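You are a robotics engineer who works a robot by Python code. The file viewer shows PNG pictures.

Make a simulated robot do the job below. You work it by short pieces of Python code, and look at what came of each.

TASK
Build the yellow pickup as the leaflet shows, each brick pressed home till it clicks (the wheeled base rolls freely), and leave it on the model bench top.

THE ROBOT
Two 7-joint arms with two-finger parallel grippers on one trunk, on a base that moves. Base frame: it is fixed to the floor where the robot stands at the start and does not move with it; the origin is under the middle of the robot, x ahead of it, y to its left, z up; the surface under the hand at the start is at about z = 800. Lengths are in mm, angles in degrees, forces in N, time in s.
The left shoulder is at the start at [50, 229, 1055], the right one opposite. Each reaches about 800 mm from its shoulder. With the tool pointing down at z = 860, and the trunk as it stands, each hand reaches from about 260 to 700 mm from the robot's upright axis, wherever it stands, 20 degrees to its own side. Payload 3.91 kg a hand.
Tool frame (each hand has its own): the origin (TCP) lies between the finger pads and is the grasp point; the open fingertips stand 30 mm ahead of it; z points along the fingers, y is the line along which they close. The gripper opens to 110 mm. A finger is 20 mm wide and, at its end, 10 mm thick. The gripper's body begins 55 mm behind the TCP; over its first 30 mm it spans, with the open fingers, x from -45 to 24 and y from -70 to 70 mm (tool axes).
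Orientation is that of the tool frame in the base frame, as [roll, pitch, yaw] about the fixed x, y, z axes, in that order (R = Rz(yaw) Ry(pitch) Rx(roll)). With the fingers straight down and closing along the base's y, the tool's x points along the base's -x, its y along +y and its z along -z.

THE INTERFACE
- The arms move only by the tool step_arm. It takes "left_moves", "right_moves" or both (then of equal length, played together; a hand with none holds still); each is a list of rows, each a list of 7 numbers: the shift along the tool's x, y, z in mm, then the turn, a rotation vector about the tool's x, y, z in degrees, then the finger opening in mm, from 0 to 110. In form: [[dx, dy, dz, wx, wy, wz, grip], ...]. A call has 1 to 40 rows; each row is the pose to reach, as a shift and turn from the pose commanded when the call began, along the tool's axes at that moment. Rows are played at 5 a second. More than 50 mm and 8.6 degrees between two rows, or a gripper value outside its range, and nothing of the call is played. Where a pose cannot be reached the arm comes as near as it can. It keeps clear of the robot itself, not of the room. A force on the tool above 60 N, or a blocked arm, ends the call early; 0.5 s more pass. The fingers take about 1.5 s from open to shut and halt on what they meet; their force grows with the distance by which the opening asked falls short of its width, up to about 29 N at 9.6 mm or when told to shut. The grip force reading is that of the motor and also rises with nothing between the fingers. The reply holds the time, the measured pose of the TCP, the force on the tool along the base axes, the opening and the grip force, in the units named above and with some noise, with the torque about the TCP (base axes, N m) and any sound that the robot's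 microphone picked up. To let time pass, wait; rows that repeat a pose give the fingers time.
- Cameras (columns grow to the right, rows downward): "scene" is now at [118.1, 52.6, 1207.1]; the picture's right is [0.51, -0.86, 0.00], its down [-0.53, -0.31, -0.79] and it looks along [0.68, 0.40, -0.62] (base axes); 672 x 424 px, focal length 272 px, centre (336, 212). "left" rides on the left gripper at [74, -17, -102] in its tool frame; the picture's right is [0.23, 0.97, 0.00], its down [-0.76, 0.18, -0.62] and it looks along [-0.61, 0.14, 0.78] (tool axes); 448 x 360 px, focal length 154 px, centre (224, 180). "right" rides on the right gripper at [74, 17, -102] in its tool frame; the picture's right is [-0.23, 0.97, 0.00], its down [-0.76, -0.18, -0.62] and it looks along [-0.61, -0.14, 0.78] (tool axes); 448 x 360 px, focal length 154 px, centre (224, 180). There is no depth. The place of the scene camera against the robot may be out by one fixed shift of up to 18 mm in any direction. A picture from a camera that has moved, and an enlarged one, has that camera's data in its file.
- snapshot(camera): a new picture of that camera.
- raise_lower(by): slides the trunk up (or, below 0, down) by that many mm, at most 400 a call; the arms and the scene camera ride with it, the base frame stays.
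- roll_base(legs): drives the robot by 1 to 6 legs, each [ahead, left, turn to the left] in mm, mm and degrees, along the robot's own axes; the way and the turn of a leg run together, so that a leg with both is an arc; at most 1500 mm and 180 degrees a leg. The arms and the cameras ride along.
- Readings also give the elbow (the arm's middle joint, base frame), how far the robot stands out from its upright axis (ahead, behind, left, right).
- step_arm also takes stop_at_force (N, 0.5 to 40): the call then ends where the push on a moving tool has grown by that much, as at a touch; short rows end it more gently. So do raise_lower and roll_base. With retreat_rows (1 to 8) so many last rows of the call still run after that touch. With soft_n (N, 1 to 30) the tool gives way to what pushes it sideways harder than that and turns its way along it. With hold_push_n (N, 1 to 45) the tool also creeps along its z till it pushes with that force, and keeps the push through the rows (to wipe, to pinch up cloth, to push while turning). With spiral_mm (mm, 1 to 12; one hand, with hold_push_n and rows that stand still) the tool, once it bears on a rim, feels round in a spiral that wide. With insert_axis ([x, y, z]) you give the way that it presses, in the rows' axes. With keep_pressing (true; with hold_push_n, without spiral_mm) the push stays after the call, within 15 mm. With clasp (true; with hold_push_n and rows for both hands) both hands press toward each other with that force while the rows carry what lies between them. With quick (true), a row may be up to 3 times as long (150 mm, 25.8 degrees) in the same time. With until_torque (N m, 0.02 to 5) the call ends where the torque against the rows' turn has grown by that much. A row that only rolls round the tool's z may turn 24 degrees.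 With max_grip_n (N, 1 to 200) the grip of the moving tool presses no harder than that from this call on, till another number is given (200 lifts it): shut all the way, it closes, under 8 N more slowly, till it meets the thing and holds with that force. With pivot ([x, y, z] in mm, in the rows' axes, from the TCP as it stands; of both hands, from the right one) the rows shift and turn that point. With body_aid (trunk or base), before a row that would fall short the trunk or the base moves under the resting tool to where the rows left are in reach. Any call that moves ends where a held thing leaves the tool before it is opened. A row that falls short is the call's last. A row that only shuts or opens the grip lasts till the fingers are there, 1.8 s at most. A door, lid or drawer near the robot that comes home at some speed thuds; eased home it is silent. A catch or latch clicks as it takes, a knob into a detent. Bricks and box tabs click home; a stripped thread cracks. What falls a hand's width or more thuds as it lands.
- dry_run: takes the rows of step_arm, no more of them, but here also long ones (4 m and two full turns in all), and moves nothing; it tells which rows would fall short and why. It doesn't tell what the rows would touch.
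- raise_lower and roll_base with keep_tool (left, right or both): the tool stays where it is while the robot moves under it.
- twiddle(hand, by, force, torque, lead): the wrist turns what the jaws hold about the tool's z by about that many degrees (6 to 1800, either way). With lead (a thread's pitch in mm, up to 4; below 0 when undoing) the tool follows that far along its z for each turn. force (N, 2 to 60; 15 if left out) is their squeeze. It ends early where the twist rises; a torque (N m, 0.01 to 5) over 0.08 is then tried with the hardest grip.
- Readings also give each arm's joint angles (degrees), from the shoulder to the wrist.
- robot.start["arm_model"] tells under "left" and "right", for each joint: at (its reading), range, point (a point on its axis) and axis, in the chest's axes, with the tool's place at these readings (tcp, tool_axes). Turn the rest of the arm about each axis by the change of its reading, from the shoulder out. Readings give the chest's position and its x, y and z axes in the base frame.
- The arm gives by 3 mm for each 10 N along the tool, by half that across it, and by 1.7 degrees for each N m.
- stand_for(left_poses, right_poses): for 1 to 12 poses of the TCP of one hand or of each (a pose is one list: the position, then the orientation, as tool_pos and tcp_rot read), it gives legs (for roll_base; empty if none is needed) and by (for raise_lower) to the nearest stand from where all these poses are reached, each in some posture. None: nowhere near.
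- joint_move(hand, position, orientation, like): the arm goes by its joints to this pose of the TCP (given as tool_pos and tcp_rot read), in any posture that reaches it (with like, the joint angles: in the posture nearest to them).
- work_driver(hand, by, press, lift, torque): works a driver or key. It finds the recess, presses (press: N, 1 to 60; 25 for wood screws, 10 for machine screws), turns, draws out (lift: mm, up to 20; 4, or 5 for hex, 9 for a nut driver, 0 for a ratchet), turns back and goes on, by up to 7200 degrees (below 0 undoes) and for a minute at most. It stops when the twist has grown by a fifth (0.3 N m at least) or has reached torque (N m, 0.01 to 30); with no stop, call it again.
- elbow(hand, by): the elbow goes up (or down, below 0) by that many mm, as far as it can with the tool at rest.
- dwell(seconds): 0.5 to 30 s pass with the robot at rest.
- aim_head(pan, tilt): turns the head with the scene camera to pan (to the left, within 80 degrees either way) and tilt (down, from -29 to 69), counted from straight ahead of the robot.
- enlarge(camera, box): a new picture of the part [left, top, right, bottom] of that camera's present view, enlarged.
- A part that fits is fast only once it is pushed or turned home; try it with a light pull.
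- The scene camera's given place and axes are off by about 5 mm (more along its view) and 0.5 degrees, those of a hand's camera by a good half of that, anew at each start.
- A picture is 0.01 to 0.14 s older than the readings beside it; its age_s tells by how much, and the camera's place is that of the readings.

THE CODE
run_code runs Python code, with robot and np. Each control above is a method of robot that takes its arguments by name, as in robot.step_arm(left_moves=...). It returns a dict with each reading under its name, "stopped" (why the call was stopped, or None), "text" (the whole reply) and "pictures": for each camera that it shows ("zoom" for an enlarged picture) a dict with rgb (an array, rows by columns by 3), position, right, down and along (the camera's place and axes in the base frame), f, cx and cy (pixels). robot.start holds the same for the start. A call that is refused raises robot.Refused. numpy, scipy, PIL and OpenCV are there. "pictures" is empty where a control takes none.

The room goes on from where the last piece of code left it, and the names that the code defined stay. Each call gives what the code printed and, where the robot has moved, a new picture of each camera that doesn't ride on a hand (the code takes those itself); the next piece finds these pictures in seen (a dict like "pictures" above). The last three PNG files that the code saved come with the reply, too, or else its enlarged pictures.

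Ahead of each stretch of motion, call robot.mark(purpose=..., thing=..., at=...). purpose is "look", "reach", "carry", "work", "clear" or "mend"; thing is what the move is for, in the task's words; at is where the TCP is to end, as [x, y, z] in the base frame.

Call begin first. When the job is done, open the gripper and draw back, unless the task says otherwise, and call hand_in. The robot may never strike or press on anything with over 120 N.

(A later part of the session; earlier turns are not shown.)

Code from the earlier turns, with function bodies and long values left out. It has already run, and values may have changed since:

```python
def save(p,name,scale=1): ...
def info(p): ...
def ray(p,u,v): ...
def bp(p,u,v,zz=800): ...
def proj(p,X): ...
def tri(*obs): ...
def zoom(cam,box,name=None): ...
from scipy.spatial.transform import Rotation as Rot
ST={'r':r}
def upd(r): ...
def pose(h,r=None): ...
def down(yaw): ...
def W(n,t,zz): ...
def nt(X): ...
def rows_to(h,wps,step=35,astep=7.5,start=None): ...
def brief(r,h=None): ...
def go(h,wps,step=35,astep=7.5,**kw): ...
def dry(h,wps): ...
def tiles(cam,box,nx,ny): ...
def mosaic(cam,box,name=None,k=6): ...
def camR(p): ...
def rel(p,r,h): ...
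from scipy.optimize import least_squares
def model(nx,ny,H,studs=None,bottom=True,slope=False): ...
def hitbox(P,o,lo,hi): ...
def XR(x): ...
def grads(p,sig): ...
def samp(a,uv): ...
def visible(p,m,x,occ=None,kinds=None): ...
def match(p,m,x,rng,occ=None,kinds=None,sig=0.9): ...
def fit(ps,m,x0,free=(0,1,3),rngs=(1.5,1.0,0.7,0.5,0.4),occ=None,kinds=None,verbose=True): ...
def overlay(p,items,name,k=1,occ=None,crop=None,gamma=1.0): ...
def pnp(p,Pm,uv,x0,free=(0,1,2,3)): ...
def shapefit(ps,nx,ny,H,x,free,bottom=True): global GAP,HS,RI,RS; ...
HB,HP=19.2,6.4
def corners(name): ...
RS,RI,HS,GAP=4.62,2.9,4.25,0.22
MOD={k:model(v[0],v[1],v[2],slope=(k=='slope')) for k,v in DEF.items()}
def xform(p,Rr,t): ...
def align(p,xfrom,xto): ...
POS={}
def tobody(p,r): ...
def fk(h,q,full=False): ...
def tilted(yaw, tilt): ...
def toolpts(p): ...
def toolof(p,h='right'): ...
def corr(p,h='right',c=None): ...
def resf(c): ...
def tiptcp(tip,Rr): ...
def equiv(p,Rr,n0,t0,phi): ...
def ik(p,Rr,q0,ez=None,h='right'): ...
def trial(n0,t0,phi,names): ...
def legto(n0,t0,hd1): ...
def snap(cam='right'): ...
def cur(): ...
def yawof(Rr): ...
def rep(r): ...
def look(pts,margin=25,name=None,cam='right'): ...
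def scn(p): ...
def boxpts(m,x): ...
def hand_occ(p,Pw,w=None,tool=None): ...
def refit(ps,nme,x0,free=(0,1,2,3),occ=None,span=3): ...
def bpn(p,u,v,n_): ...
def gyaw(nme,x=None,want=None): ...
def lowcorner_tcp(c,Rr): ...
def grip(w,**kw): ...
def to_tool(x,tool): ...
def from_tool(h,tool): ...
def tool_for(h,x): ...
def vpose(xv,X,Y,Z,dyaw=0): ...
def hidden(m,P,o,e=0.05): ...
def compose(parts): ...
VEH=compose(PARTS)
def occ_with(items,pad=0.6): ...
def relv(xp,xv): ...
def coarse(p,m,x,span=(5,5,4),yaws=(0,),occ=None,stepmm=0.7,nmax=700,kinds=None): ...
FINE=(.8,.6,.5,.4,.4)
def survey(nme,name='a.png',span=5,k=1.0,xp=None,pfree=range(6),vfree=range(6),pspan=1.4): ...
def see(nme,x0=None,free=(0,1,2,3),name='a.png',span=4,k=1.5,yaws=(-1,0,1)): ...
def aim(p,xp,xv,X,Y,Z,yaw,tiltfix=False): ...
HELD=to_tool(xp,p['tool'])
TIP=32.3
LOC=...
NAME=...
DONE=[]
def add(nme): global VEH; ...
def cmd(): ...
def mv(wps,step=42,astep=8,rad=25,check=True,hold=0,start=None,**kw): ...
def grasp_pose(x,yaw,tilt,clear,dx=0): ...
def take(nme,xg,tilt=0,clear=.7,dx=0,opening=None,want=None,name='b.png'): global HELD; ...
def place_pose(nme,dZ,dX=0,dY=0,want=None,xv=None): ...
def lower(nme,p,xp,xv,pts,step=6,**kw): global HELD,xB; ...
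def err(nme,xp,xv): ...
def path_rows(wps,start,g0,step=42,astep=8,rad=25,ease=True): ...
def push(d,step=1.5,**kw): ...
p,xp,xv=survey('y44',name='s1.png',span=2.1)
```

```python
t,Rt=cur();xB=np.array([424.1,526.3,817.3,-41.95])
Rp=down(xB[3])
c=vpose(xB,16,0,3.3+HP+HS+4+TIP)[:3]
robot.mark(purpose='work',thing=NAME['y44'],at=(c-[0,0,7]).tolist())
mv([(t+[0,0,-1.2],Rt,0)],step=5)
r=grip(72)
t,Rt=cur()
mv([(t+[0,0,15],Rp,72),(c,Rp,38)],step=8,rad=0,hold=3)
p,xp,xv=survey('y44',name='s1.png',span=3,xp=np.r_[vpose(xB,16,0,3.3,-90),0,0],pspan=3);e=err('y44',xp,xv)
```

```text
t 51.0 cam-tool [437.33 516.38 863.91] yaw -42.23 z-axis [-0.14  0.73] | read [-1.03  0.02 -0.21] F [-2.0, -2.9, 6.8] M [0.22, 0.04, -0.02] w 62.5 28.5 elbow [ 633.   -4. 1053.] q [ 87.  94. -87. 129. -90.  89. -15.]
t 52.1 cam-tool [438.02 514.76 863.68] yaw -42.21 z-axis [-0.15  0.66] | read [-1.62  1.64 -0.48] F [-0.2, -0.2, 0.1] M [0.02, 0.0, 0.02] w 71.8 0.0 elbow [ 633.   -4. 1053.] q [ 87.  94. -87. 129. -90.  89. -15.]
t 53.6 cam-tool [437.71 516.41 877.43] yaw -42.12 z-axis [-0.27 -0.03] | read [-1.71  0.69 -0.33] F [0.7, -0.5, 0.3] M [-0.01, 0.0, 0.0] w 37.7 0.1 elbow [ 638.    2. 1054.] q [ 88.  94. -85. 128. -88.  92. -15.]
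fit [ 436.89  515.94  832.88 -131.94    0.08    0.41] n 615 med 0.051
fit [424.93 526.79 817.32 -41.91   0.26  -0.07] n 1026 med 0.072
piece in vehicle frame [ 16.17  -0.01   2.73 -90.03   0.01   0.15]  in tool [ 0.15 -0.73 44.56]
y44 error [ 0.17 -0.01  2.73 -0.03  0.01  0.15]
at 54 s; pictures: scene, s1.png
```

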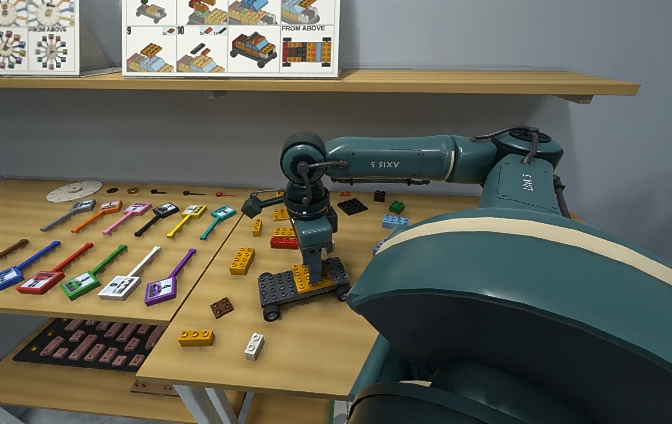

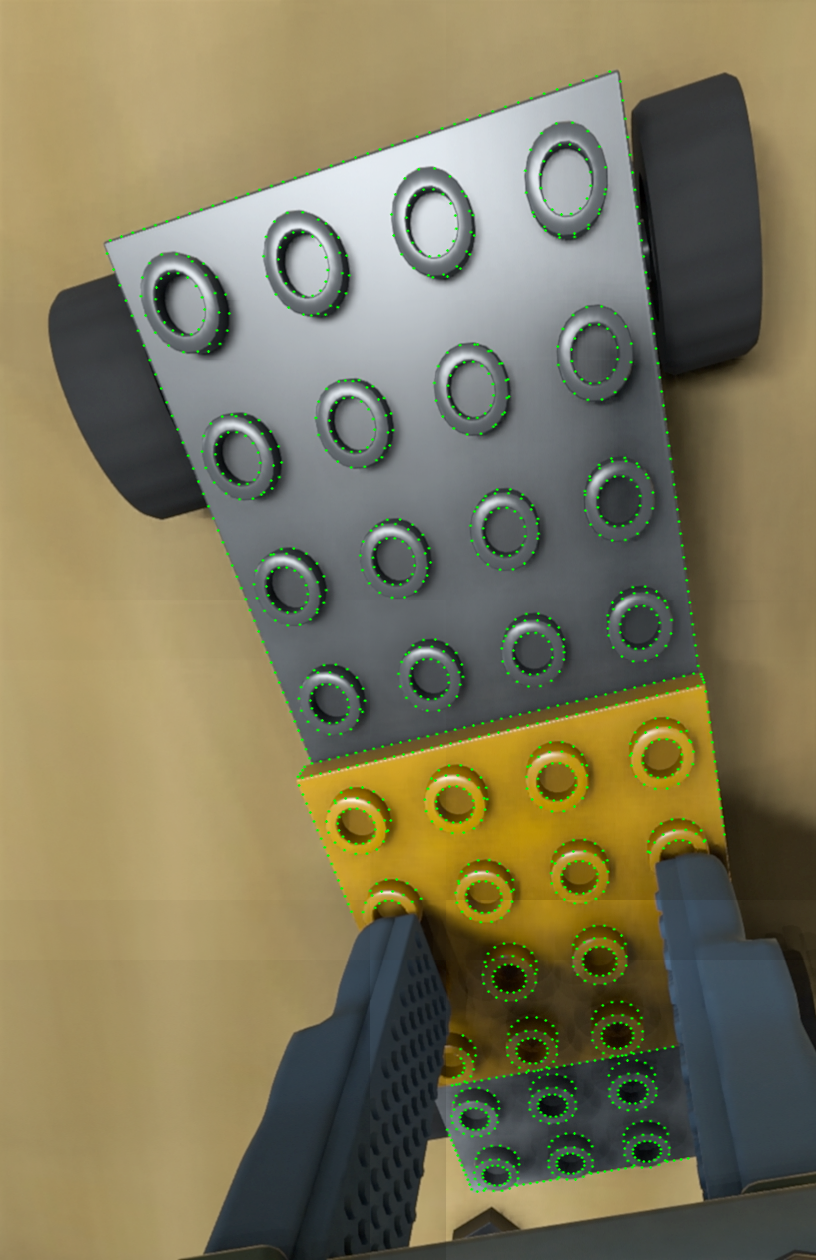

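```python
r=push(19,step=2.5)
p,xp,xv=survey('y44',name='s1.png',span=3,xp=xp+[0,0,-1.5,0,0,0],pspan=3);e=err('y44',xp,xv)
```

```text
t 55.4 cam-tool [434.99 518.58 874.74] yaw -42.29 z-axis [-0.17  0.59] | read [-1.19 -0.28  0.36] F [-1.1, -0.8, 41.2] M [-0.06, 0.09, -0.01] w 37.4 0.1 elbow [ 636.    1. 1055.] q [ 87.  94. -85. 128. -88.  91. -15.]
fit [ 434.16  518.27  831.36 -132.13   -0.08    0.45] n 602 med 0.050
fit [422.26 529.17 815.98 -42.09   0.32  -0.12] n 1025 med 0.079
piece in vehicle frame [ 16.17  -0.02   2.54 -90.04  -0.2    0.13]  in tool [ 0.01 -1.03 43.38]
y44 error [ 0.17 -0.02  2.54 -0.04 -0.2   0.13]
at 56 s; pictures: scene, s1.png
```

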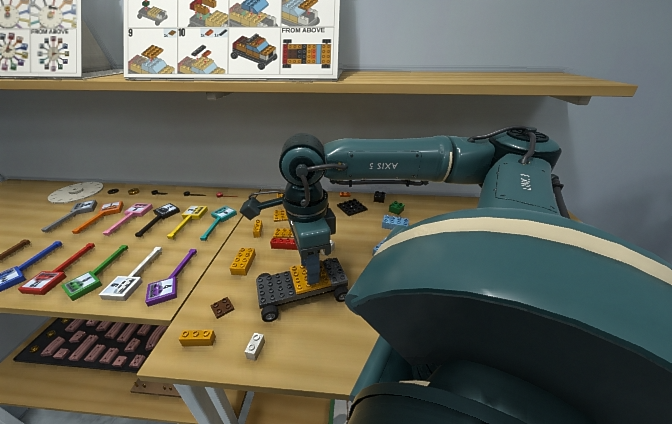

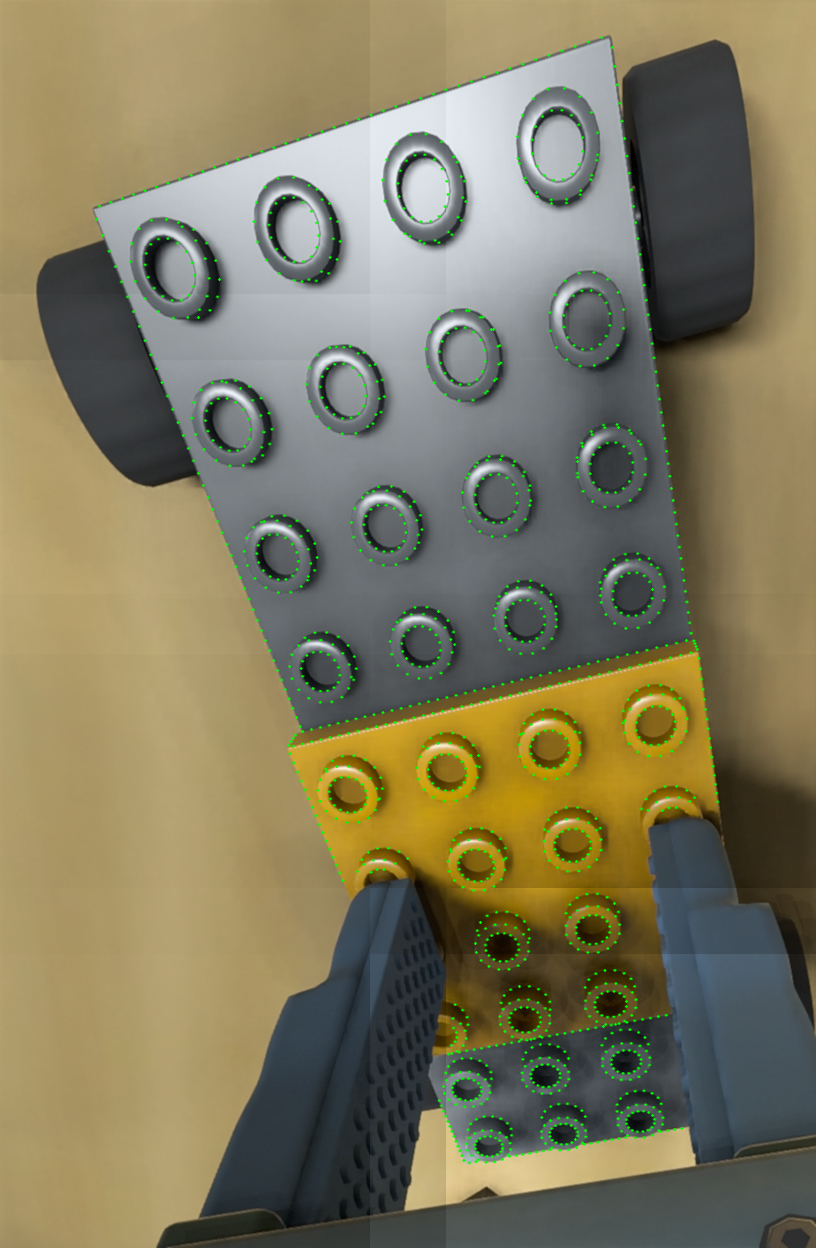

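```python
r=push(4.5,step=1.5)
xB=xv[:4].copy()
p,xp,xv=survey('y44',name='s1.png',span=3,xp=xp+[0,0,-1.2,0,0,0],pspan=3);e=err('y44',xp,xv)
sq=look(boxpts(VEH,xB),60,'s2.png','scene')
```

```text
t 56.3 cam-tool [435.33 517.88 873.24] yaw -42.22 z-axis [-0.13  0.34] | read [-0.93  1.82 -0.64] F [-0.1, -0.3, 46.9] M [-0.33, 0.1, -0.05] w 37.4 0.1 elbow [ 639.    1. 1052.] q [ 87.  94. -85. 128. -89.  91. -15.]
  STOP: None | ['heard: click']
fit [ 434.55  517.34  829.83 -132.07    0.26    0.22] n 601 med 0.049
fit [422.63 528.23 817.1  -42.03   0.29  -0.18] n 1026 med 0.073
piece in vehicle frame [ 16.19  -0.04  -0.12 -90.04   0.08  -0.07]  in tool [-0.03 -1.05 43.4 ]
y44 error [ 0.19 -0.04 -0.12 -0.04  0.08 -0.07]
at 56 s; pictures: scene, s1.png, s2.png
```

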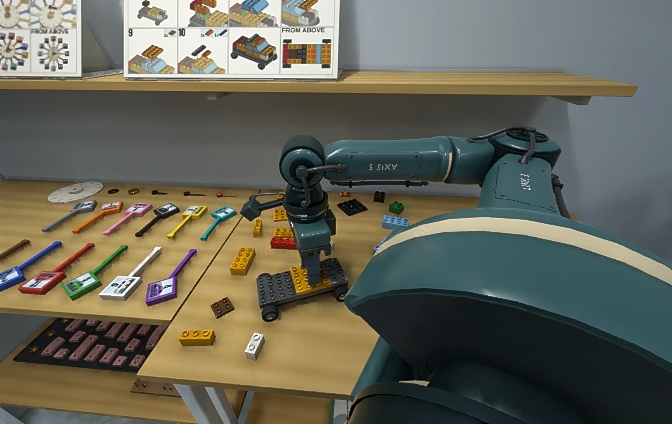

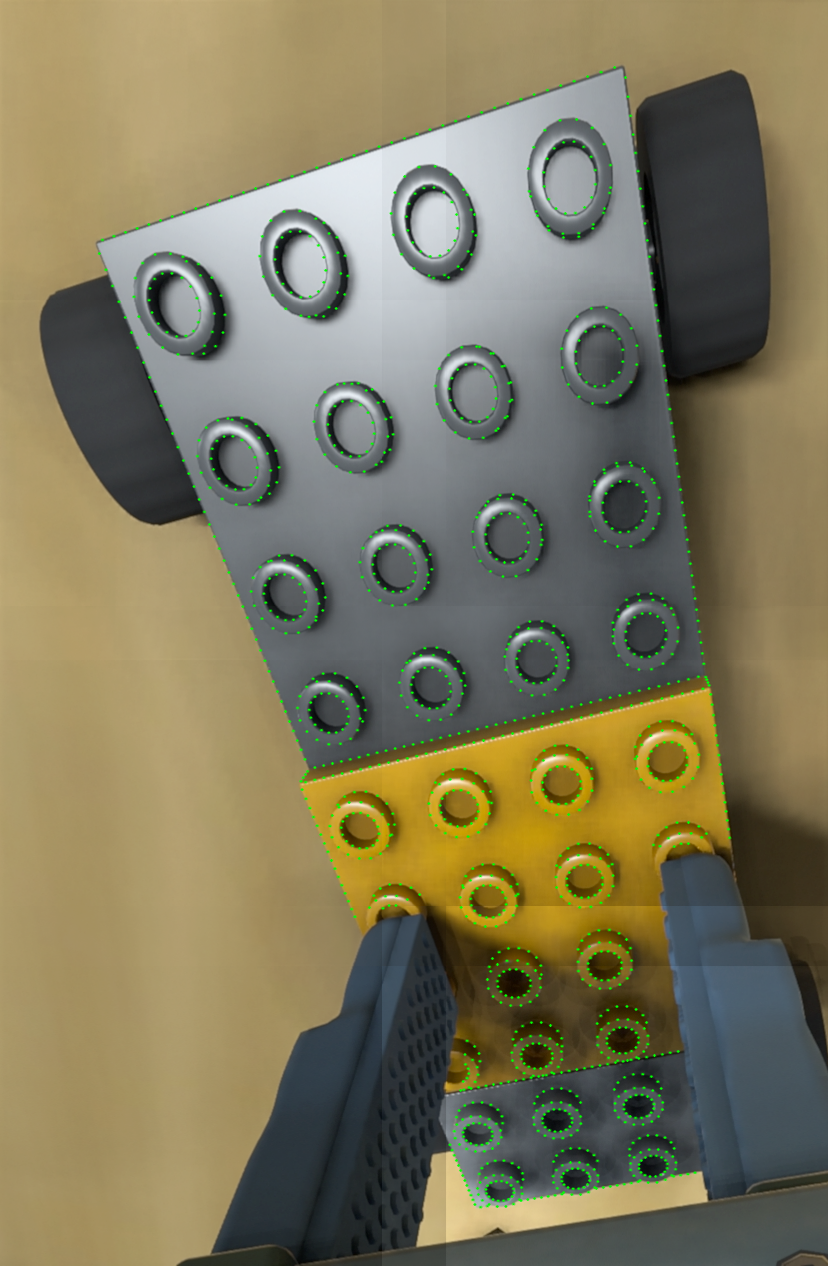

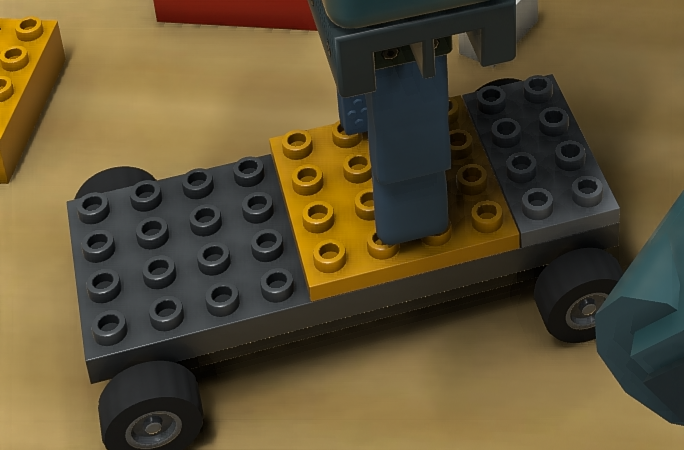

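```python
add('y44');xB=xv[:4].copy()
def cmd():
    t,Rt=cur();Fz=ST['r']['right_wrist_force'][2]
    return (t-np.array([0,0,.41*Fz]) if abs(Fz)>3 else t),Rt
def unload(extra=0):
    """take the load off, straight up along the commanded line"""
    Fz=ST['r']['right_wrist_force'][2]
    if Fz>3: return push(-(.41*Fz+extra),step=6)
for k in POS: 
    if k not in DONE: POS[k][2]=797.5
nme='k44';yw=gyaw(nme);g,Rg=grasp_pose(POS[nme],yw,0,.7)
robot.mark(purpose='reach',thing=NAME[nme],at=g.tolist())
t,Rt=cur()
mv([(t+[0,0,11],Rt,38),(t+(g-t)*[.5,.5,0]+[0,0,5],down(yw-5),70),(g+[0,0,24],Rg,80)],rad=8,step=40,hold=1)
xg,pg=see(nme)
```

```text
t 59.4 cam-tool [743.44 581.03 853.05] yaw -30.77 z-axis [-0.03 -0.51] | read [-1.44  0.67 -0.85] F [0.6, 0.2, 0.0] M [-0.02, -0.02, 0.02] w 79.9 0.0 elbow [ 662.   74. 1045.] q [ 85.  79. -86.  51. -90.  90. -89.]
fit [741.72 581.92 798.03 -30.38] n 835 med 0.061
at 59 s; pictures: scene, a.png
```

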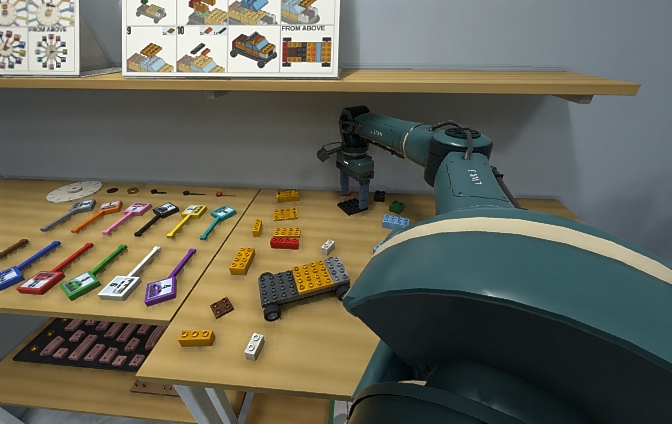

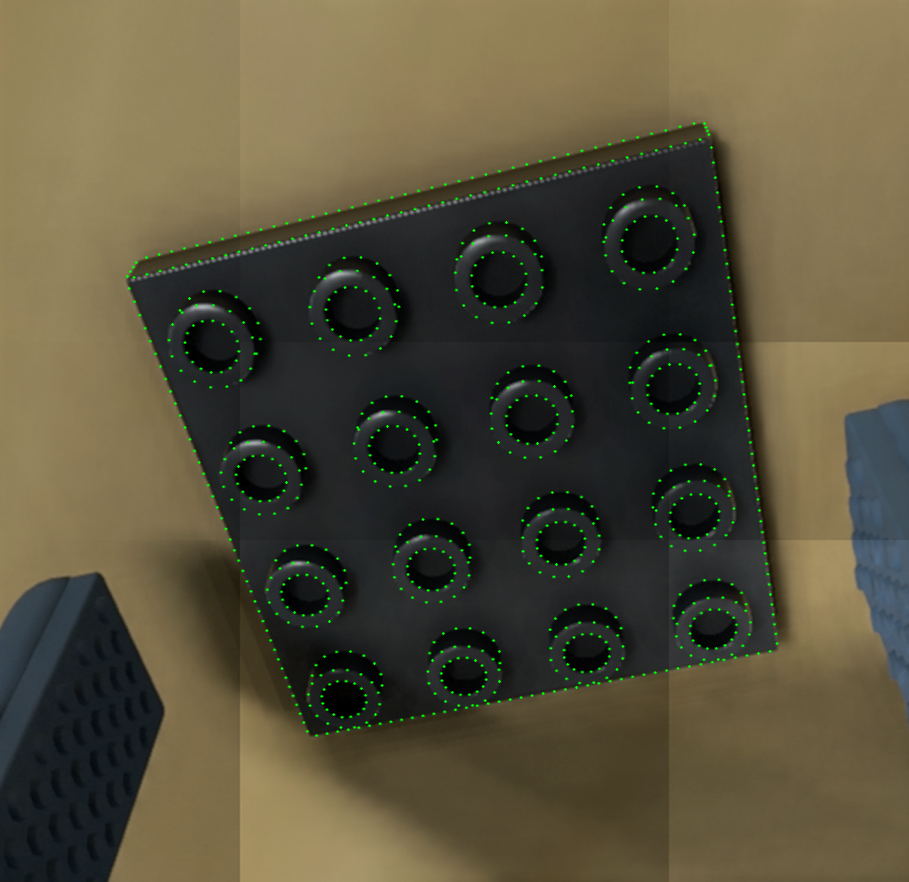

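```python
def quality(p,m,x,occ):
    i,uv,n,w,sc=match(p,m,x,.4,occ);t,Rr=XR(x)
    if len(i)==0: return 0
    r_=((proj(p,Rr.apply(m['P'][i])+t)-uv)*n).sum(1)/sc
    return float((w*np.exp(-(r_/.15)**2)).sum()/max(1,visible(p,m,x,occ).sum()))
def best_fit(p,m,x0,span,yaws,free,occ,stepmm=.7,tag=''):
    x0=np.array(x0,float);xc=coarse(p,m,x0,span,yaws,occ=occ,stepmm=stepmm)
    d=xc[:3]-np.array(p['position']);d/=abs(d[2]);c=[]
    for s in (0,-1.2,1.2):
        x=xc.copy();x[:3]+=d*s;x=fit(p,m,x,(0,1,2,3),rngs=(.8,.6),occ=occ,verbose=False);x=fit(p,m,x,free,rngs=(.6,.5,.4,.4),occ=occ,verbose=False)
        c.append((quality(p,m,x,occ),x))
    q,x=max(c,key=lambda a:a[0]);print(tag,'fit',x,'q',np.round([a[0] for a in c],2));ST['q']=q;return x
def survey(nme,name='s1.png',span=5,k=1.0,xp=None,pfree=range(6),vfree=range(6),pspan=1.4):
    tool=cur();xp=from_tool(HELD,tool) if xp is None else xp
    p=look(np.vstack([boxpts(MOD[nme],xp),boxpts(VEH,xB)]),50);p['w']=ST['r']['right_grip_width']
    xp=best_fit(p,MOD[nme],xp,(pspan,)*3,(0,),pfree,hand_occ,.35 if pspan<2 else .6,'piece')
    oc=occ_with([(MOD[nme],xp)])
    xv=best_fit(p,VEH,[*xB[:4],0,0],(span,span,min(4,span+1)),(-.5,0,.5),vfree,oc,tag='vehicle')
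    a=overlay(p,[(MOD[nme],xp)],None,1,occ=hand_occ,gamma=.8)
    q={k_:v for k_,v in p.items()};q['rgb']=a;overlay(q,[(VEH,xv)],name,k,occ=oc)
    print('  in tool',to_tool(xp,p['tool'])[0]);err(nme,xp,xv)
    return p,xp,xv
def see(nme,x0=None,free=(0,1,2,3),name='a.png',span=4,k=1.3,yaws=(-1,0,1)):
    x0=POS[nme] if x0 is None else x0
    p=look(boxpts(MOD[nme],x0),80);p['w']=ST['r']['right_grip_width']
    x=best_fit(p,MOD[nme],x0,(span,span,min(span,3.5)),yaws,free,hand_occ,tag=nme)
    overlay(p,[(MOD[nme],x)],name,k,occ=hand_occ,gamma=.8);return x,p
def head_vehicle(name='h.png',span=12,occ=None):
    """vehicle pose from the head camera"""
    global xB
    sq=look(boxpts(VEH,xB),150,None,'scene');sq['handtool']=cur();sq['w']=ST['r']['right_grip_width']
    x=coarse(sq,VEH,xB,(span,span,0),(-1,0,1),occ=hand_occ,stepmm=.8);x=fit(sq,VEH,x,(0,1,3),rngs=FINE,occ=hand_occ)
    overlay(sq,[(VEH,x)],name,1.3,occ=hand_occ);return x
xh=head_vehicle();print(xh-xB)
x3=take('k44',xg,opening=76)
xB[:2]=xh[:2]
tg,Rp=place_pose('k44',17,-1.5)
robot.mark(purpose='carry',thing=NAME['k44'],at=(tg-[0,0,14]).tolist())
t,Rt=cur()
mv([(t+[0,0,34],Rt,0),(t+(tg-t)*[.5,.5,1],down((yawof(Rt)+yawof(Rp))/2),0),(tg,Rp,0)],rad=20,step=40,hold=1)
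p,xp,xv=survey('k44')
```

```text
fit [423.66 525.57 817.1  -42.14] n 2127 med 0.076
[ 1.03 -2.66  0.   -0.11]
t 60.5 cam-tool [742.24 581.41 830.96] yaw -29.91 z-axis [-0.13 -0.09] | read [-0.94  0.79 -0.96] F [-0.6, 0.5, 0.2] M [-0.01, 0.0, -0.04] w 77.1 0.1 elbow [ 660.   77. 1046.] q [ 82.  79. -87.  51. -88.  86. -90.]
k44 fit [741.56 581.73 797.9  -30.33] q [0.66 0.65 0.65]
before grip: piece in tool [ 0.71  0.02 33.06] tips above underside 0.75
t 61.6 cam-tool [742.25 581.43 830.95] yaw -29.91 z-axis [-0.12 -0.08] | read [-0.95  0.87 -0.95] F [0.4, -0.1, 0.6] M [0.02, 0.0, 0.03] w 62.8 28.9 elbow [ 660.   77. 1046.] q [ 82.  79. -87.  51. -88.  86. -90.]
k44 fit [741.57 581.36 797.91 -30.14   0.19  -0.22] q [0.66 0.66 0.66]
held [ 0.52 -0.32 33.04]
t 64.7 cam-tool [387.2  559.2  880.57] yaw -41.87 z-axis [-0.54 -0.25] | read [ 0.3   1.5  -0.87] F [-0.5, 0.2, -0.4] M [-0.01, 0.02, 0.02] w 62.8 29.2 elbow [ 659.   70. 1049.] q [ 87.  80. -83. 125. -88.  93.  -5.]
piece fit [386.21 559.22 847.61 -42.12  -0.25   0.02] q [0.65 0.65 0.65]
vehicle fit [424.78 525.17 817.53 -42.08   0.04   0.08] q [0.59 0.6  0.61]
  in tool [ 0.62 -0.33 32.97]
k44 error [-3.48 -0.56 17.21 -0.04 -0.28 -0.06]
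at 65 s; pictures: scene, h.png, b.png, s1.png
```

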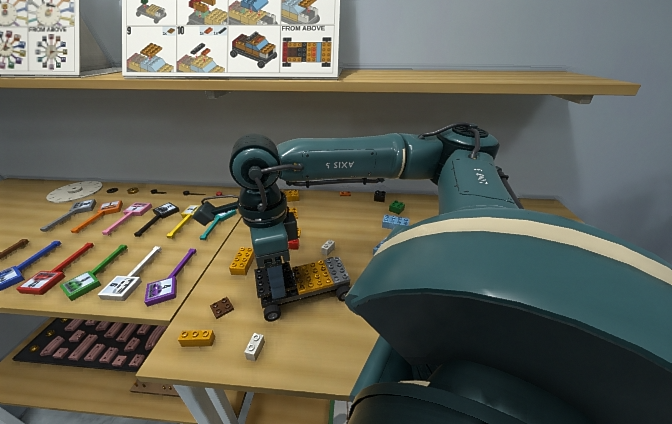

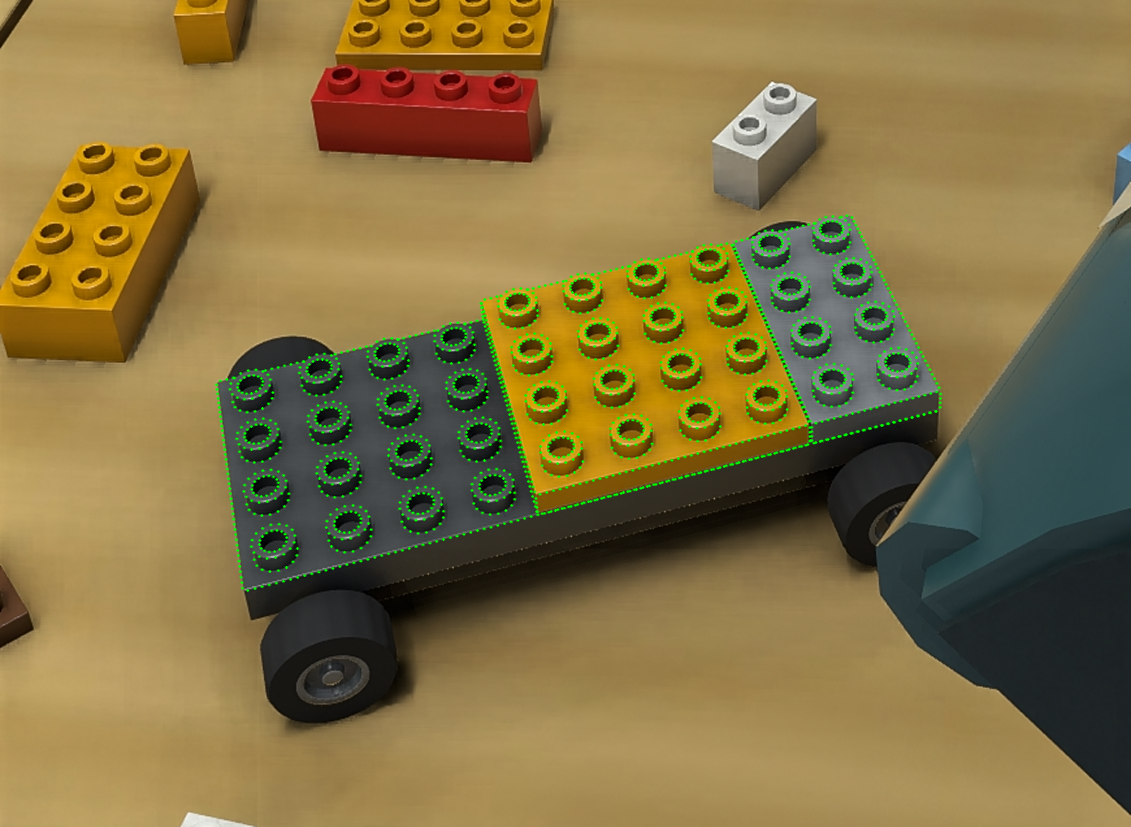

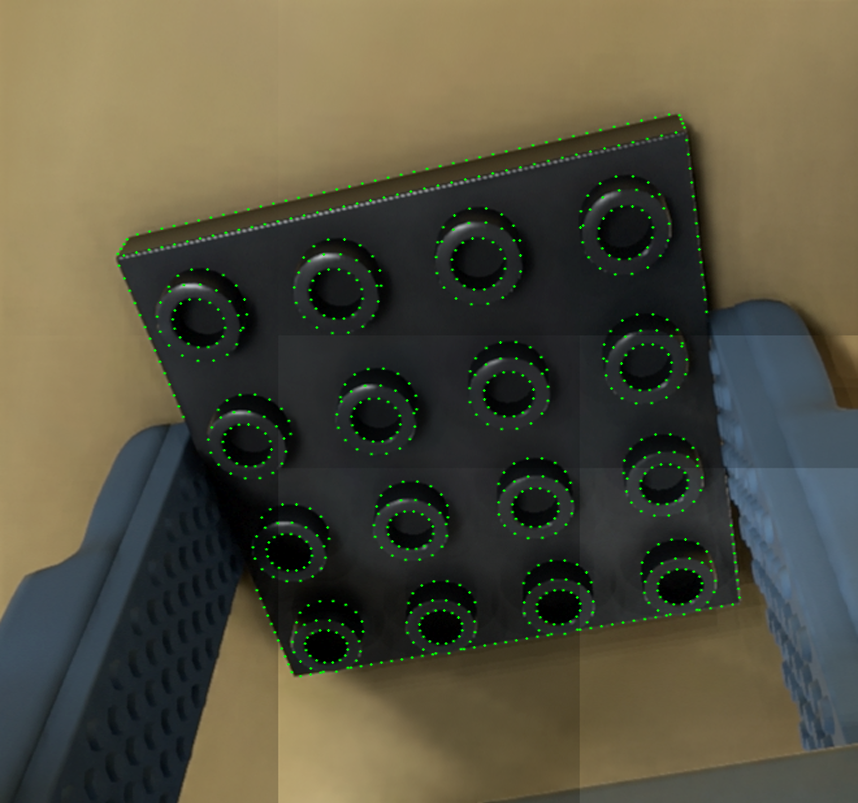

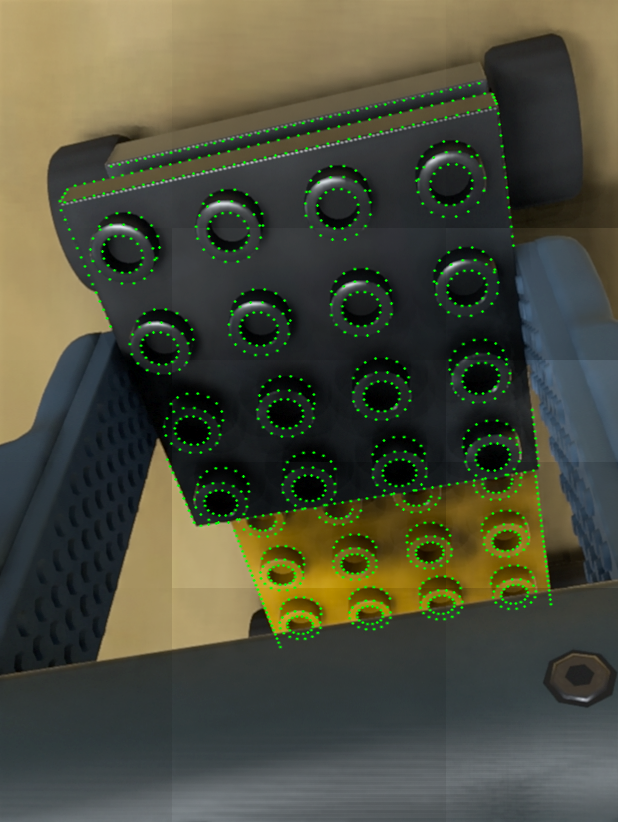

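```python
def absx(xv,rl):
    tv,Rv=XR(xv);tl,Rl=XR(rl);return from_tool((tl+[0,0,12.8],Rl),(tv,Rv))
def body_occ(p,Pw):
    t,Rt=p.get('tool') or p['handtool'];h=hand_occ(p,Pw)
    if 'handtool' in p:
        P=Rt.inv().apply(Pw-t);o=Rt.inv().apply(np.array(p['position'])-t)
        h|=hitbox(P,o,(20,-8,-130),(100,42,-80))
    return h
def joint(nme,p,xp,xv,name='s2.png',tilt=True):
    m=MOD[nme];rl=relv(xp,xv)
    sq=look(np.vstack([boxpts(m,xp),boxpts(VEH,xv)]),60,None,'scene');sq['handtool']=p['tool'];sq['w']=p['w']
    def ocv(xpp):
        f=occ_with([(m,xpp)]);return lambda pp,P:f(pp,P)|body_occ(pp,P)
    def ocp(xvv):
        t,Rr=XR(xvv);return lambda pp,P:body_occ(pp,P)|hidden(VEH,Rr.inv().apply(P-t),Rr.inv().apply(np.array(pp['position'])-t),.3)
    xs=np.r_[xv[:4],0,0];xs=coarse(sq,VEH,xs,(4,4,2),(-.4,0,.4),occ=ocv(xp));xs=fit(sq,VEH,xs,range(6),rngs=FINE,occ=ocv(absx(xs,rl)),verbose=False)
    y=np.r_[rl,xv,xs]
    for rng in (.8,.6,.4,.4):
        rl,xv_,xs_=y[:6],y[6:12],y[12:];a,b=absx(xv_,rl),absx(xs_,rl)
        Ms=[match(p,m,a,rng,ocp(xv_)),match(p,VEH,xv_,rng,ocv(a)),match(sq,m,b,rng,ocp(xs_)),match(sq,VEH,xs_,rng,ocv(b))]
        def res(y):
            out=[];tl,Rl=XR(y[:6])
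            for k,(pp,mm) in enumerate(((p,m),(p,VEH),(sq,m),(sq,VEH))):
                i,uv,n,w,sc=Ms[k]
                if len(i)==0: continue
                P=mm['P'][i]
                if k%2==0: P=Rl.apply(P)+tl+[0,0,12.8]
                t,Rr=XR(y[6:12] if k<2 else y[12:]);out.append(((proj(pp,Rr.apply(P)+t)-uv)*n).sum(1)*np.sqrt(w)/sc)
            return np.concatenate(out)
        o=least_squares(res,y,loss='cauchy',f_scale=rng*.4);y=o.x
    rl,xv,xs=y[:6],y[6:12],y[12:];b=absx(xs,rl)
    a=overlay(sq,[(m,b)],None,1,occ=ocp(xs),gamma=.8);q=dict(sq);q['rgb']=a;overlay(q,[(VEH,xs)],name,1.5,occ=ocv(b))
    xp=absx(xv,rl);print('joint n',[len(M[0]) for M in Ms],'in tool',to_tool(xp,p['tool'])[0],end=' ');err(nme,xp,xv)
    return xp,xv
lower('k44',p,xp,xv,[(-1,0,11),(-.5,0,5.5)],hold=1)
p,xp,xv=survey('k44',span=2.1);xp,xv=joint('k44',p,xp,xv)
```

```text
t 65.8 cam-tool [390.39 558.46 867.99] yaw -41.80 z-axis [-0.59 -0.31] | read [-2.09  1.04 -0.99] F [0.2, 0.0, 0.2] M [0.0, 0.0, 0.03] w 62.8 28.9 elbow [ 660.   66. 1050.] q [ 86.  81. -84. 125. -89.  91.  -6.]
piece fit [389.35 558.5  835.12 -42.04  -0.22   0.01] q [0.62 0.62 0.62]
vehicle fit [426.1  525.79 816.89 -41.97   0.14   0.01] q [0.63 0.63 0.63]
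  in tool [ 0.67 -0.31 32.88]
k44 error [-1.2  -0.22  5.42 -0.08 -0.36  0.01]
joint n [807, 369, 339, 1195] in tool [ 0.63 -0.31 32.92] k44 error [-1.11 -0.32  5.24  0.04 -0.31 -0.16]
at 66 s; pictures: scene, s1.png, s2.png
```

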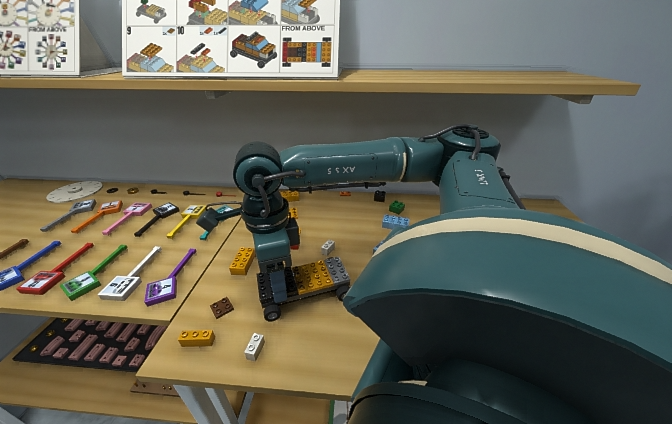

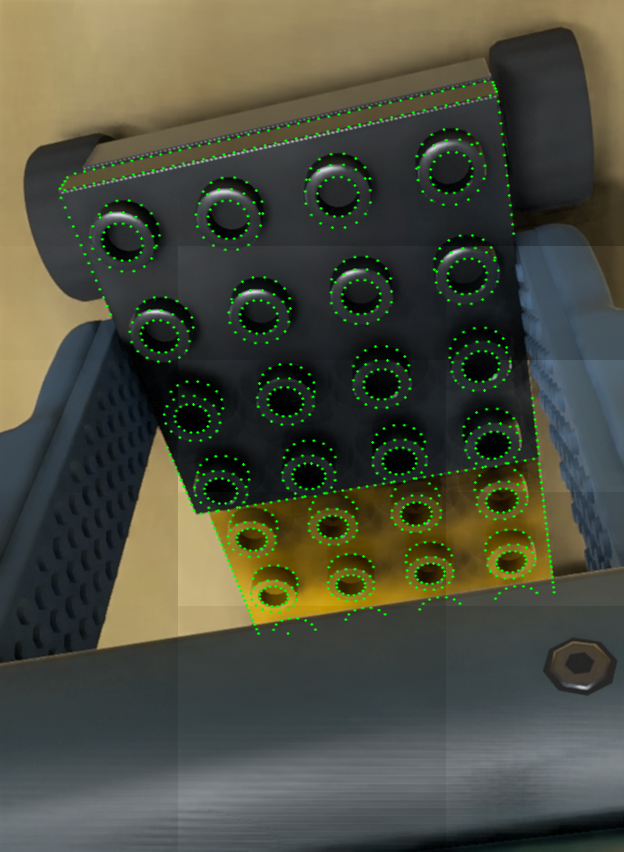

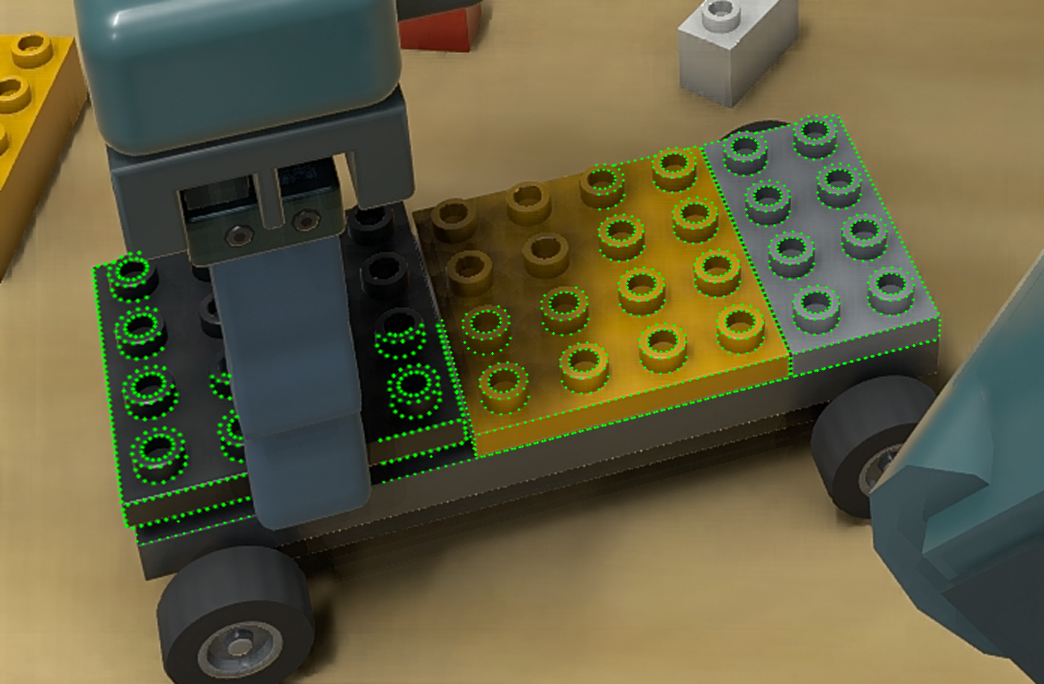

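```python
r=lower('k44',p,xp,xv,[(-.1,0,4.8),(0,0,1.0)],step=1.6,hold=1)
p,xp,xv=survey('k44',span=2.1);xp,xv=joint('k44',p,xp,xv)
```

```text
t 66.7 cam-tool [390.08 557.55 866.53] yaw -41.81 z-axis [-0.47 -0.08] | read [-1.68  2.85 -1.13] F [-0.4, -0.6, 4.6] M [0.0, -0.02, 0.01] w 62.8 29.1 elbow [ 657.   63. 1048.] q [ 85.  81. -84. 125. -90.  91.  -6.]
piece fit [389.15 557.63 833.53 -42.07  -0.07   0.  ] q [0.63 0.63 0.63]
vehicle fit [425.09 525.24 816.96 -42.01   0.23   0.12] q [0.59 0.61 0.61]
  in tool [ 0.57 -0.34 33.01]
k44 error [-0.42  0.08  3.67 -0.06 -0.3  -0.12]
joint n [805, 405, 321, 1139] in tool [ 0.52 -0.36 33.11] k44 error [-0.27 -0.02  3.4   0.05 -0.18 -0.21]
at 67 s; pictures: scene, s1.png, s2.png
```

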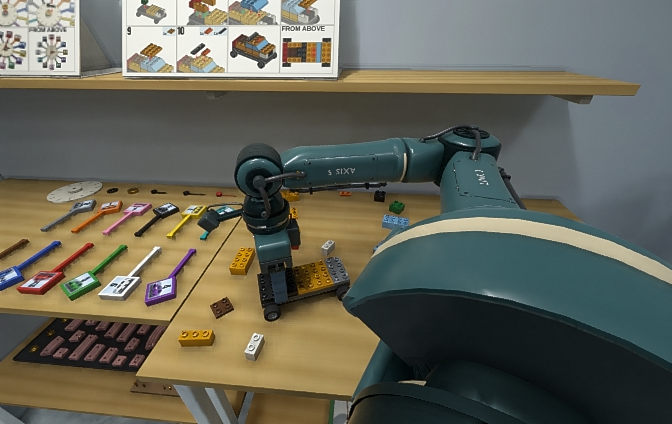

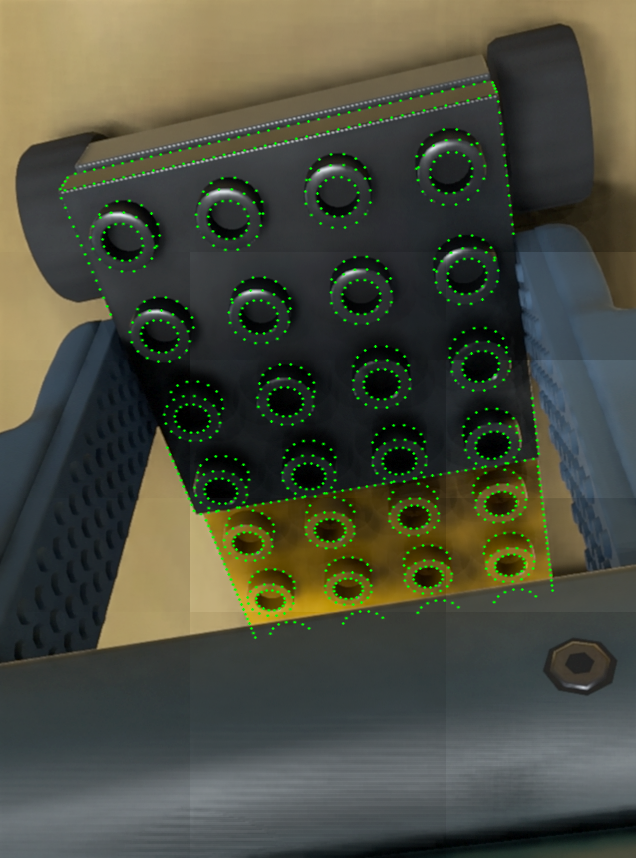

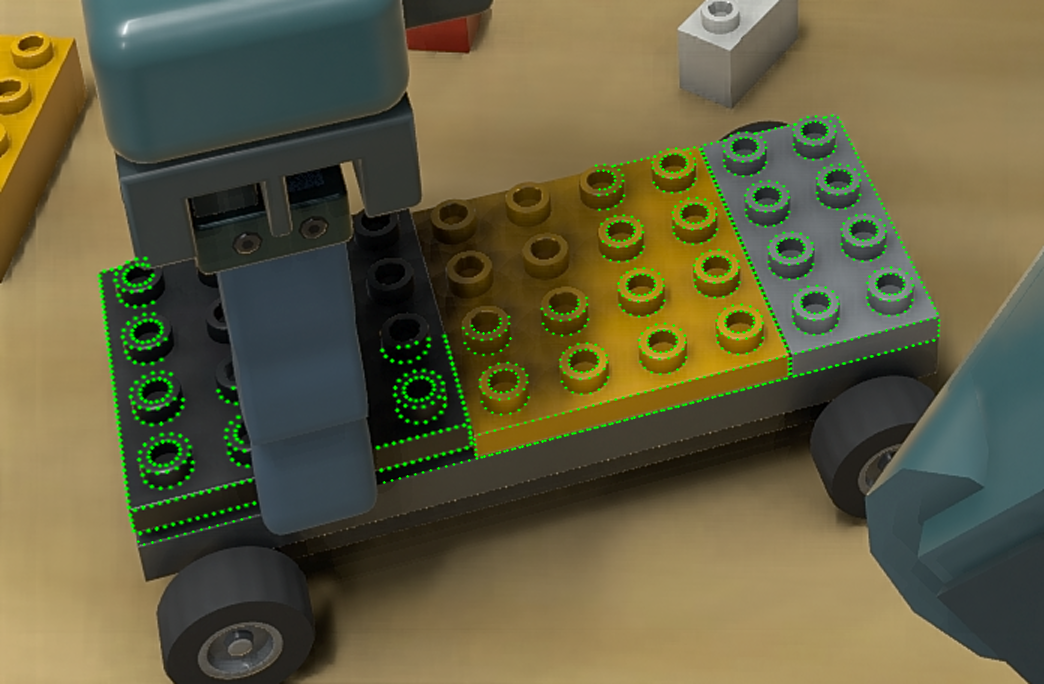

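```python
def release(w,up=0.0):
    Fz=ST['r']['right_wrist_force'][2];d=(.41*Fz if Fz>2 else 0)+up
    t,Rt=cur();v=Rt.inv().apply([0,0,1.]);rows=[]
    if Fz>7:
        n=int(np.ceil((d-1)/5));rows=[[*(v*(d-1)*(i+1)/n).tolist(),0,0,0,0.] for i in range(n)]
    rows+=[[*(v*d).tolist(),0,0,0,float(w)]]*2
    r=upd(robot.step_arm(right_moves=rows));ST['rightg']=w
    if r['right_grip_width']<w-2: r=upd(robot.step_arm(right_moves=[[0,0,0,0,0,0,float(w)]]))
    rep(r);return r
def over(nme,xv,opening,yaw=None,dX=0,dY=0,Zp=3.5,gap=3.5,pre=None):
    """lift the open fingers clear and bring the tips over the piece's studs"""
    X,Y,Z,_=LOC[nme];m=MOD[nme];t,Rt=cur();Rp=down(xv[3] if yaw is None else yaw)
    c=vpose(xv,X+dX,Y+dY,Z+Zp+m['H']+HS+gap+TIP)[:3]
    low=min((t+Rt.apply([s,0,TIP]))[2] for s in (-10,10));up=max(0.5,c[2]-TIP-low)
    mv([(t+[0,0,up],Rt,ST['rightg']),(c,Rp,opening)],step=9,astep=6,rad=0,hold=2)
    if abs(ST['r']['right_grip_width']-opening)>2: grip(opening)
def loose(nme,Zp=3.5,span=3,name='s1.png'):
    X,Y,Z,_=LOC[nme]
    return survey(nme,name=name,span=span,xp=np.r_[vpose(xB,X,Y,Z+Zp,ST['yawloc']),0,0],pspan=span)
def gap_to(nme,p,xp):
    t,Rt=p['tool'];return (t+Rt.apply([0,0,TIP+.3]))[2]-(xp[2]+MOD[nme]['H']+HS)
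xB=xv[:4].copy()
robot.mark(purpose='work',thing=NAME['k44'],at=vpose(xB,-48,0,HP+HS+TIP)[:3].tolist())
release(71)
over('k44',xB,38)
p,xp,xv=loose('k44');g_=gap_to('k44',p,xp);print('gap',g_)
e=relv(xp,xv)
if abs(e[0]+48)<.8 and abs(e[1])<.6:
    r=push(g_+.9+.41*51,step=2.8)
    xB=xv[:4].copy();p,xp,xv=loose('k44',1,span=5)
```

```text
t 67.6 cam-tool [390.64 558.11 864.34] yaw -41.72 z-axis [-0.5 -0.2] | read [-1.84  0.89 -0.44] F [-0.1, -0.5, 0.9] M [0.02, 0.03, 0.02] w 71.0 0.1 elbow [ 657.   63. 1048.] q [ 85.  81. -84. 125. -90.  91.  -6.]
t 68.8 cam-tool [388.92 558.58 880.85] yaw -42.50 z-axis [-0.08  0.17] | read [-0.72 -0.08  0.25] F [0.5, 0.7, 0.1] M [0.0, -0.01, 0.04] w 37.7 0.1 elbow [ 658.   65. 1053.] q [ 87.  81. -83. 125. -88.  93.  -5.]
piece fit [388.99 559.53 832.93 -41.95  -0.14   0.1 ] q [0.61 0.6  0.6 ]
vehicle fit [424.9  527.27 816.59 -41.92   0.11  -0.09] q [0.64 0.64 0.64]
  in tool [ 0.45  0.68 47.92]
k44 error [-0.25  0.04  3.62 -0.02 -0.25  0.2 ]
gap 4.670270515596712
t 71.0 cam-tool [388.31 558.46 873.37] yaw -42.70 z-axis [-0.24  0.98] | read [-1.51  1.14  0.03] F [-3.1, -4.4, 40.7] M [-0.2, 0.08, -0.02] w 37.7 0.1 elbow [ 657.   63. 1045.] q [ 85.  81. -83. 125. -90.  91.  -5.]
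piece fit [388.49 559.8  829.8  -42.12   0.51  -0.1 ] q [0.55 0.54 0.55]
vehicle fit [424.11 527.52 816.57 -42.15   0.13  -0.19] q [0.64 0.64 0.64]
  in tool [ 0.13  0.68 43.59]
k44 error [-0.02  0.06  0.59  0.03  0.38  0.09]
at 71 s; pictures: scene, s1.png
```

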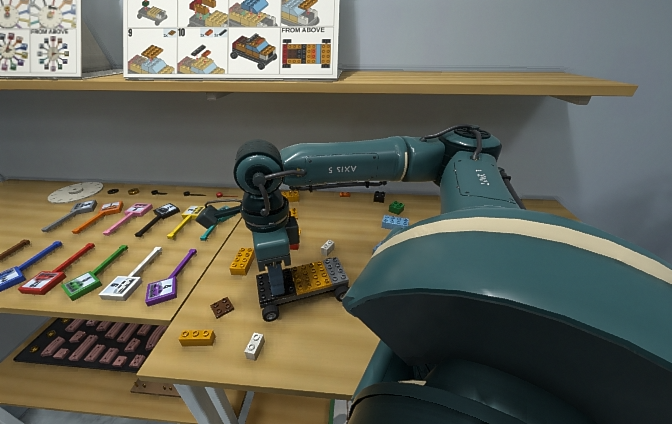

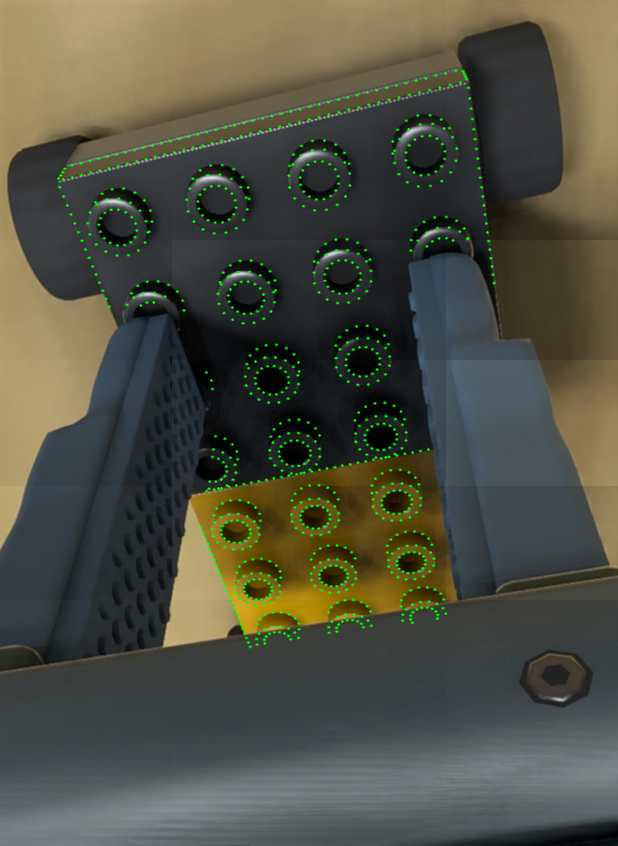

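```python
r=push(3,step=1.5)
xB=xv[:4].copy();p,xp,xv=loose('k44',0,span=3);xp,xv=joint('k44',p,xp,xv)
```

```text
t 71.7 cam-tool [388.58 558.25 873.4 ] yaw -42.71 z-axis [-0.26  1.02] | read [-1.68  1.25 -0.  ] F [-0.6, -1.1, 46.6] M [-0.33, 0.17, -0.06] w 37.7 0.0 elbow [ 661.   63. 1051.] q [ 85.  81. -83. 125. -90.  91.  -5.]
piece fit [388.74 559.6  829.82 -42.13   0.46  -0.06] q [0.55 0.55 0.55]
vehicle fit [424.38 527.31 816.57 -42.17   0.09  -0.21] q [0.63 0.63 0.63]
  in tool [ 0.12  0.66 43.6 ]
k44 error [-0.04  0.03  0.62  0.03  0.38  0.15]
joint n [606, 319, 407, 1142] in tool [ 0.17  0.67 43.58] k44 error [-0.09  0.01  0.65  0.08  0.58  0.36]
at 72 s; pictures: scene, s1.png, s2.png
```

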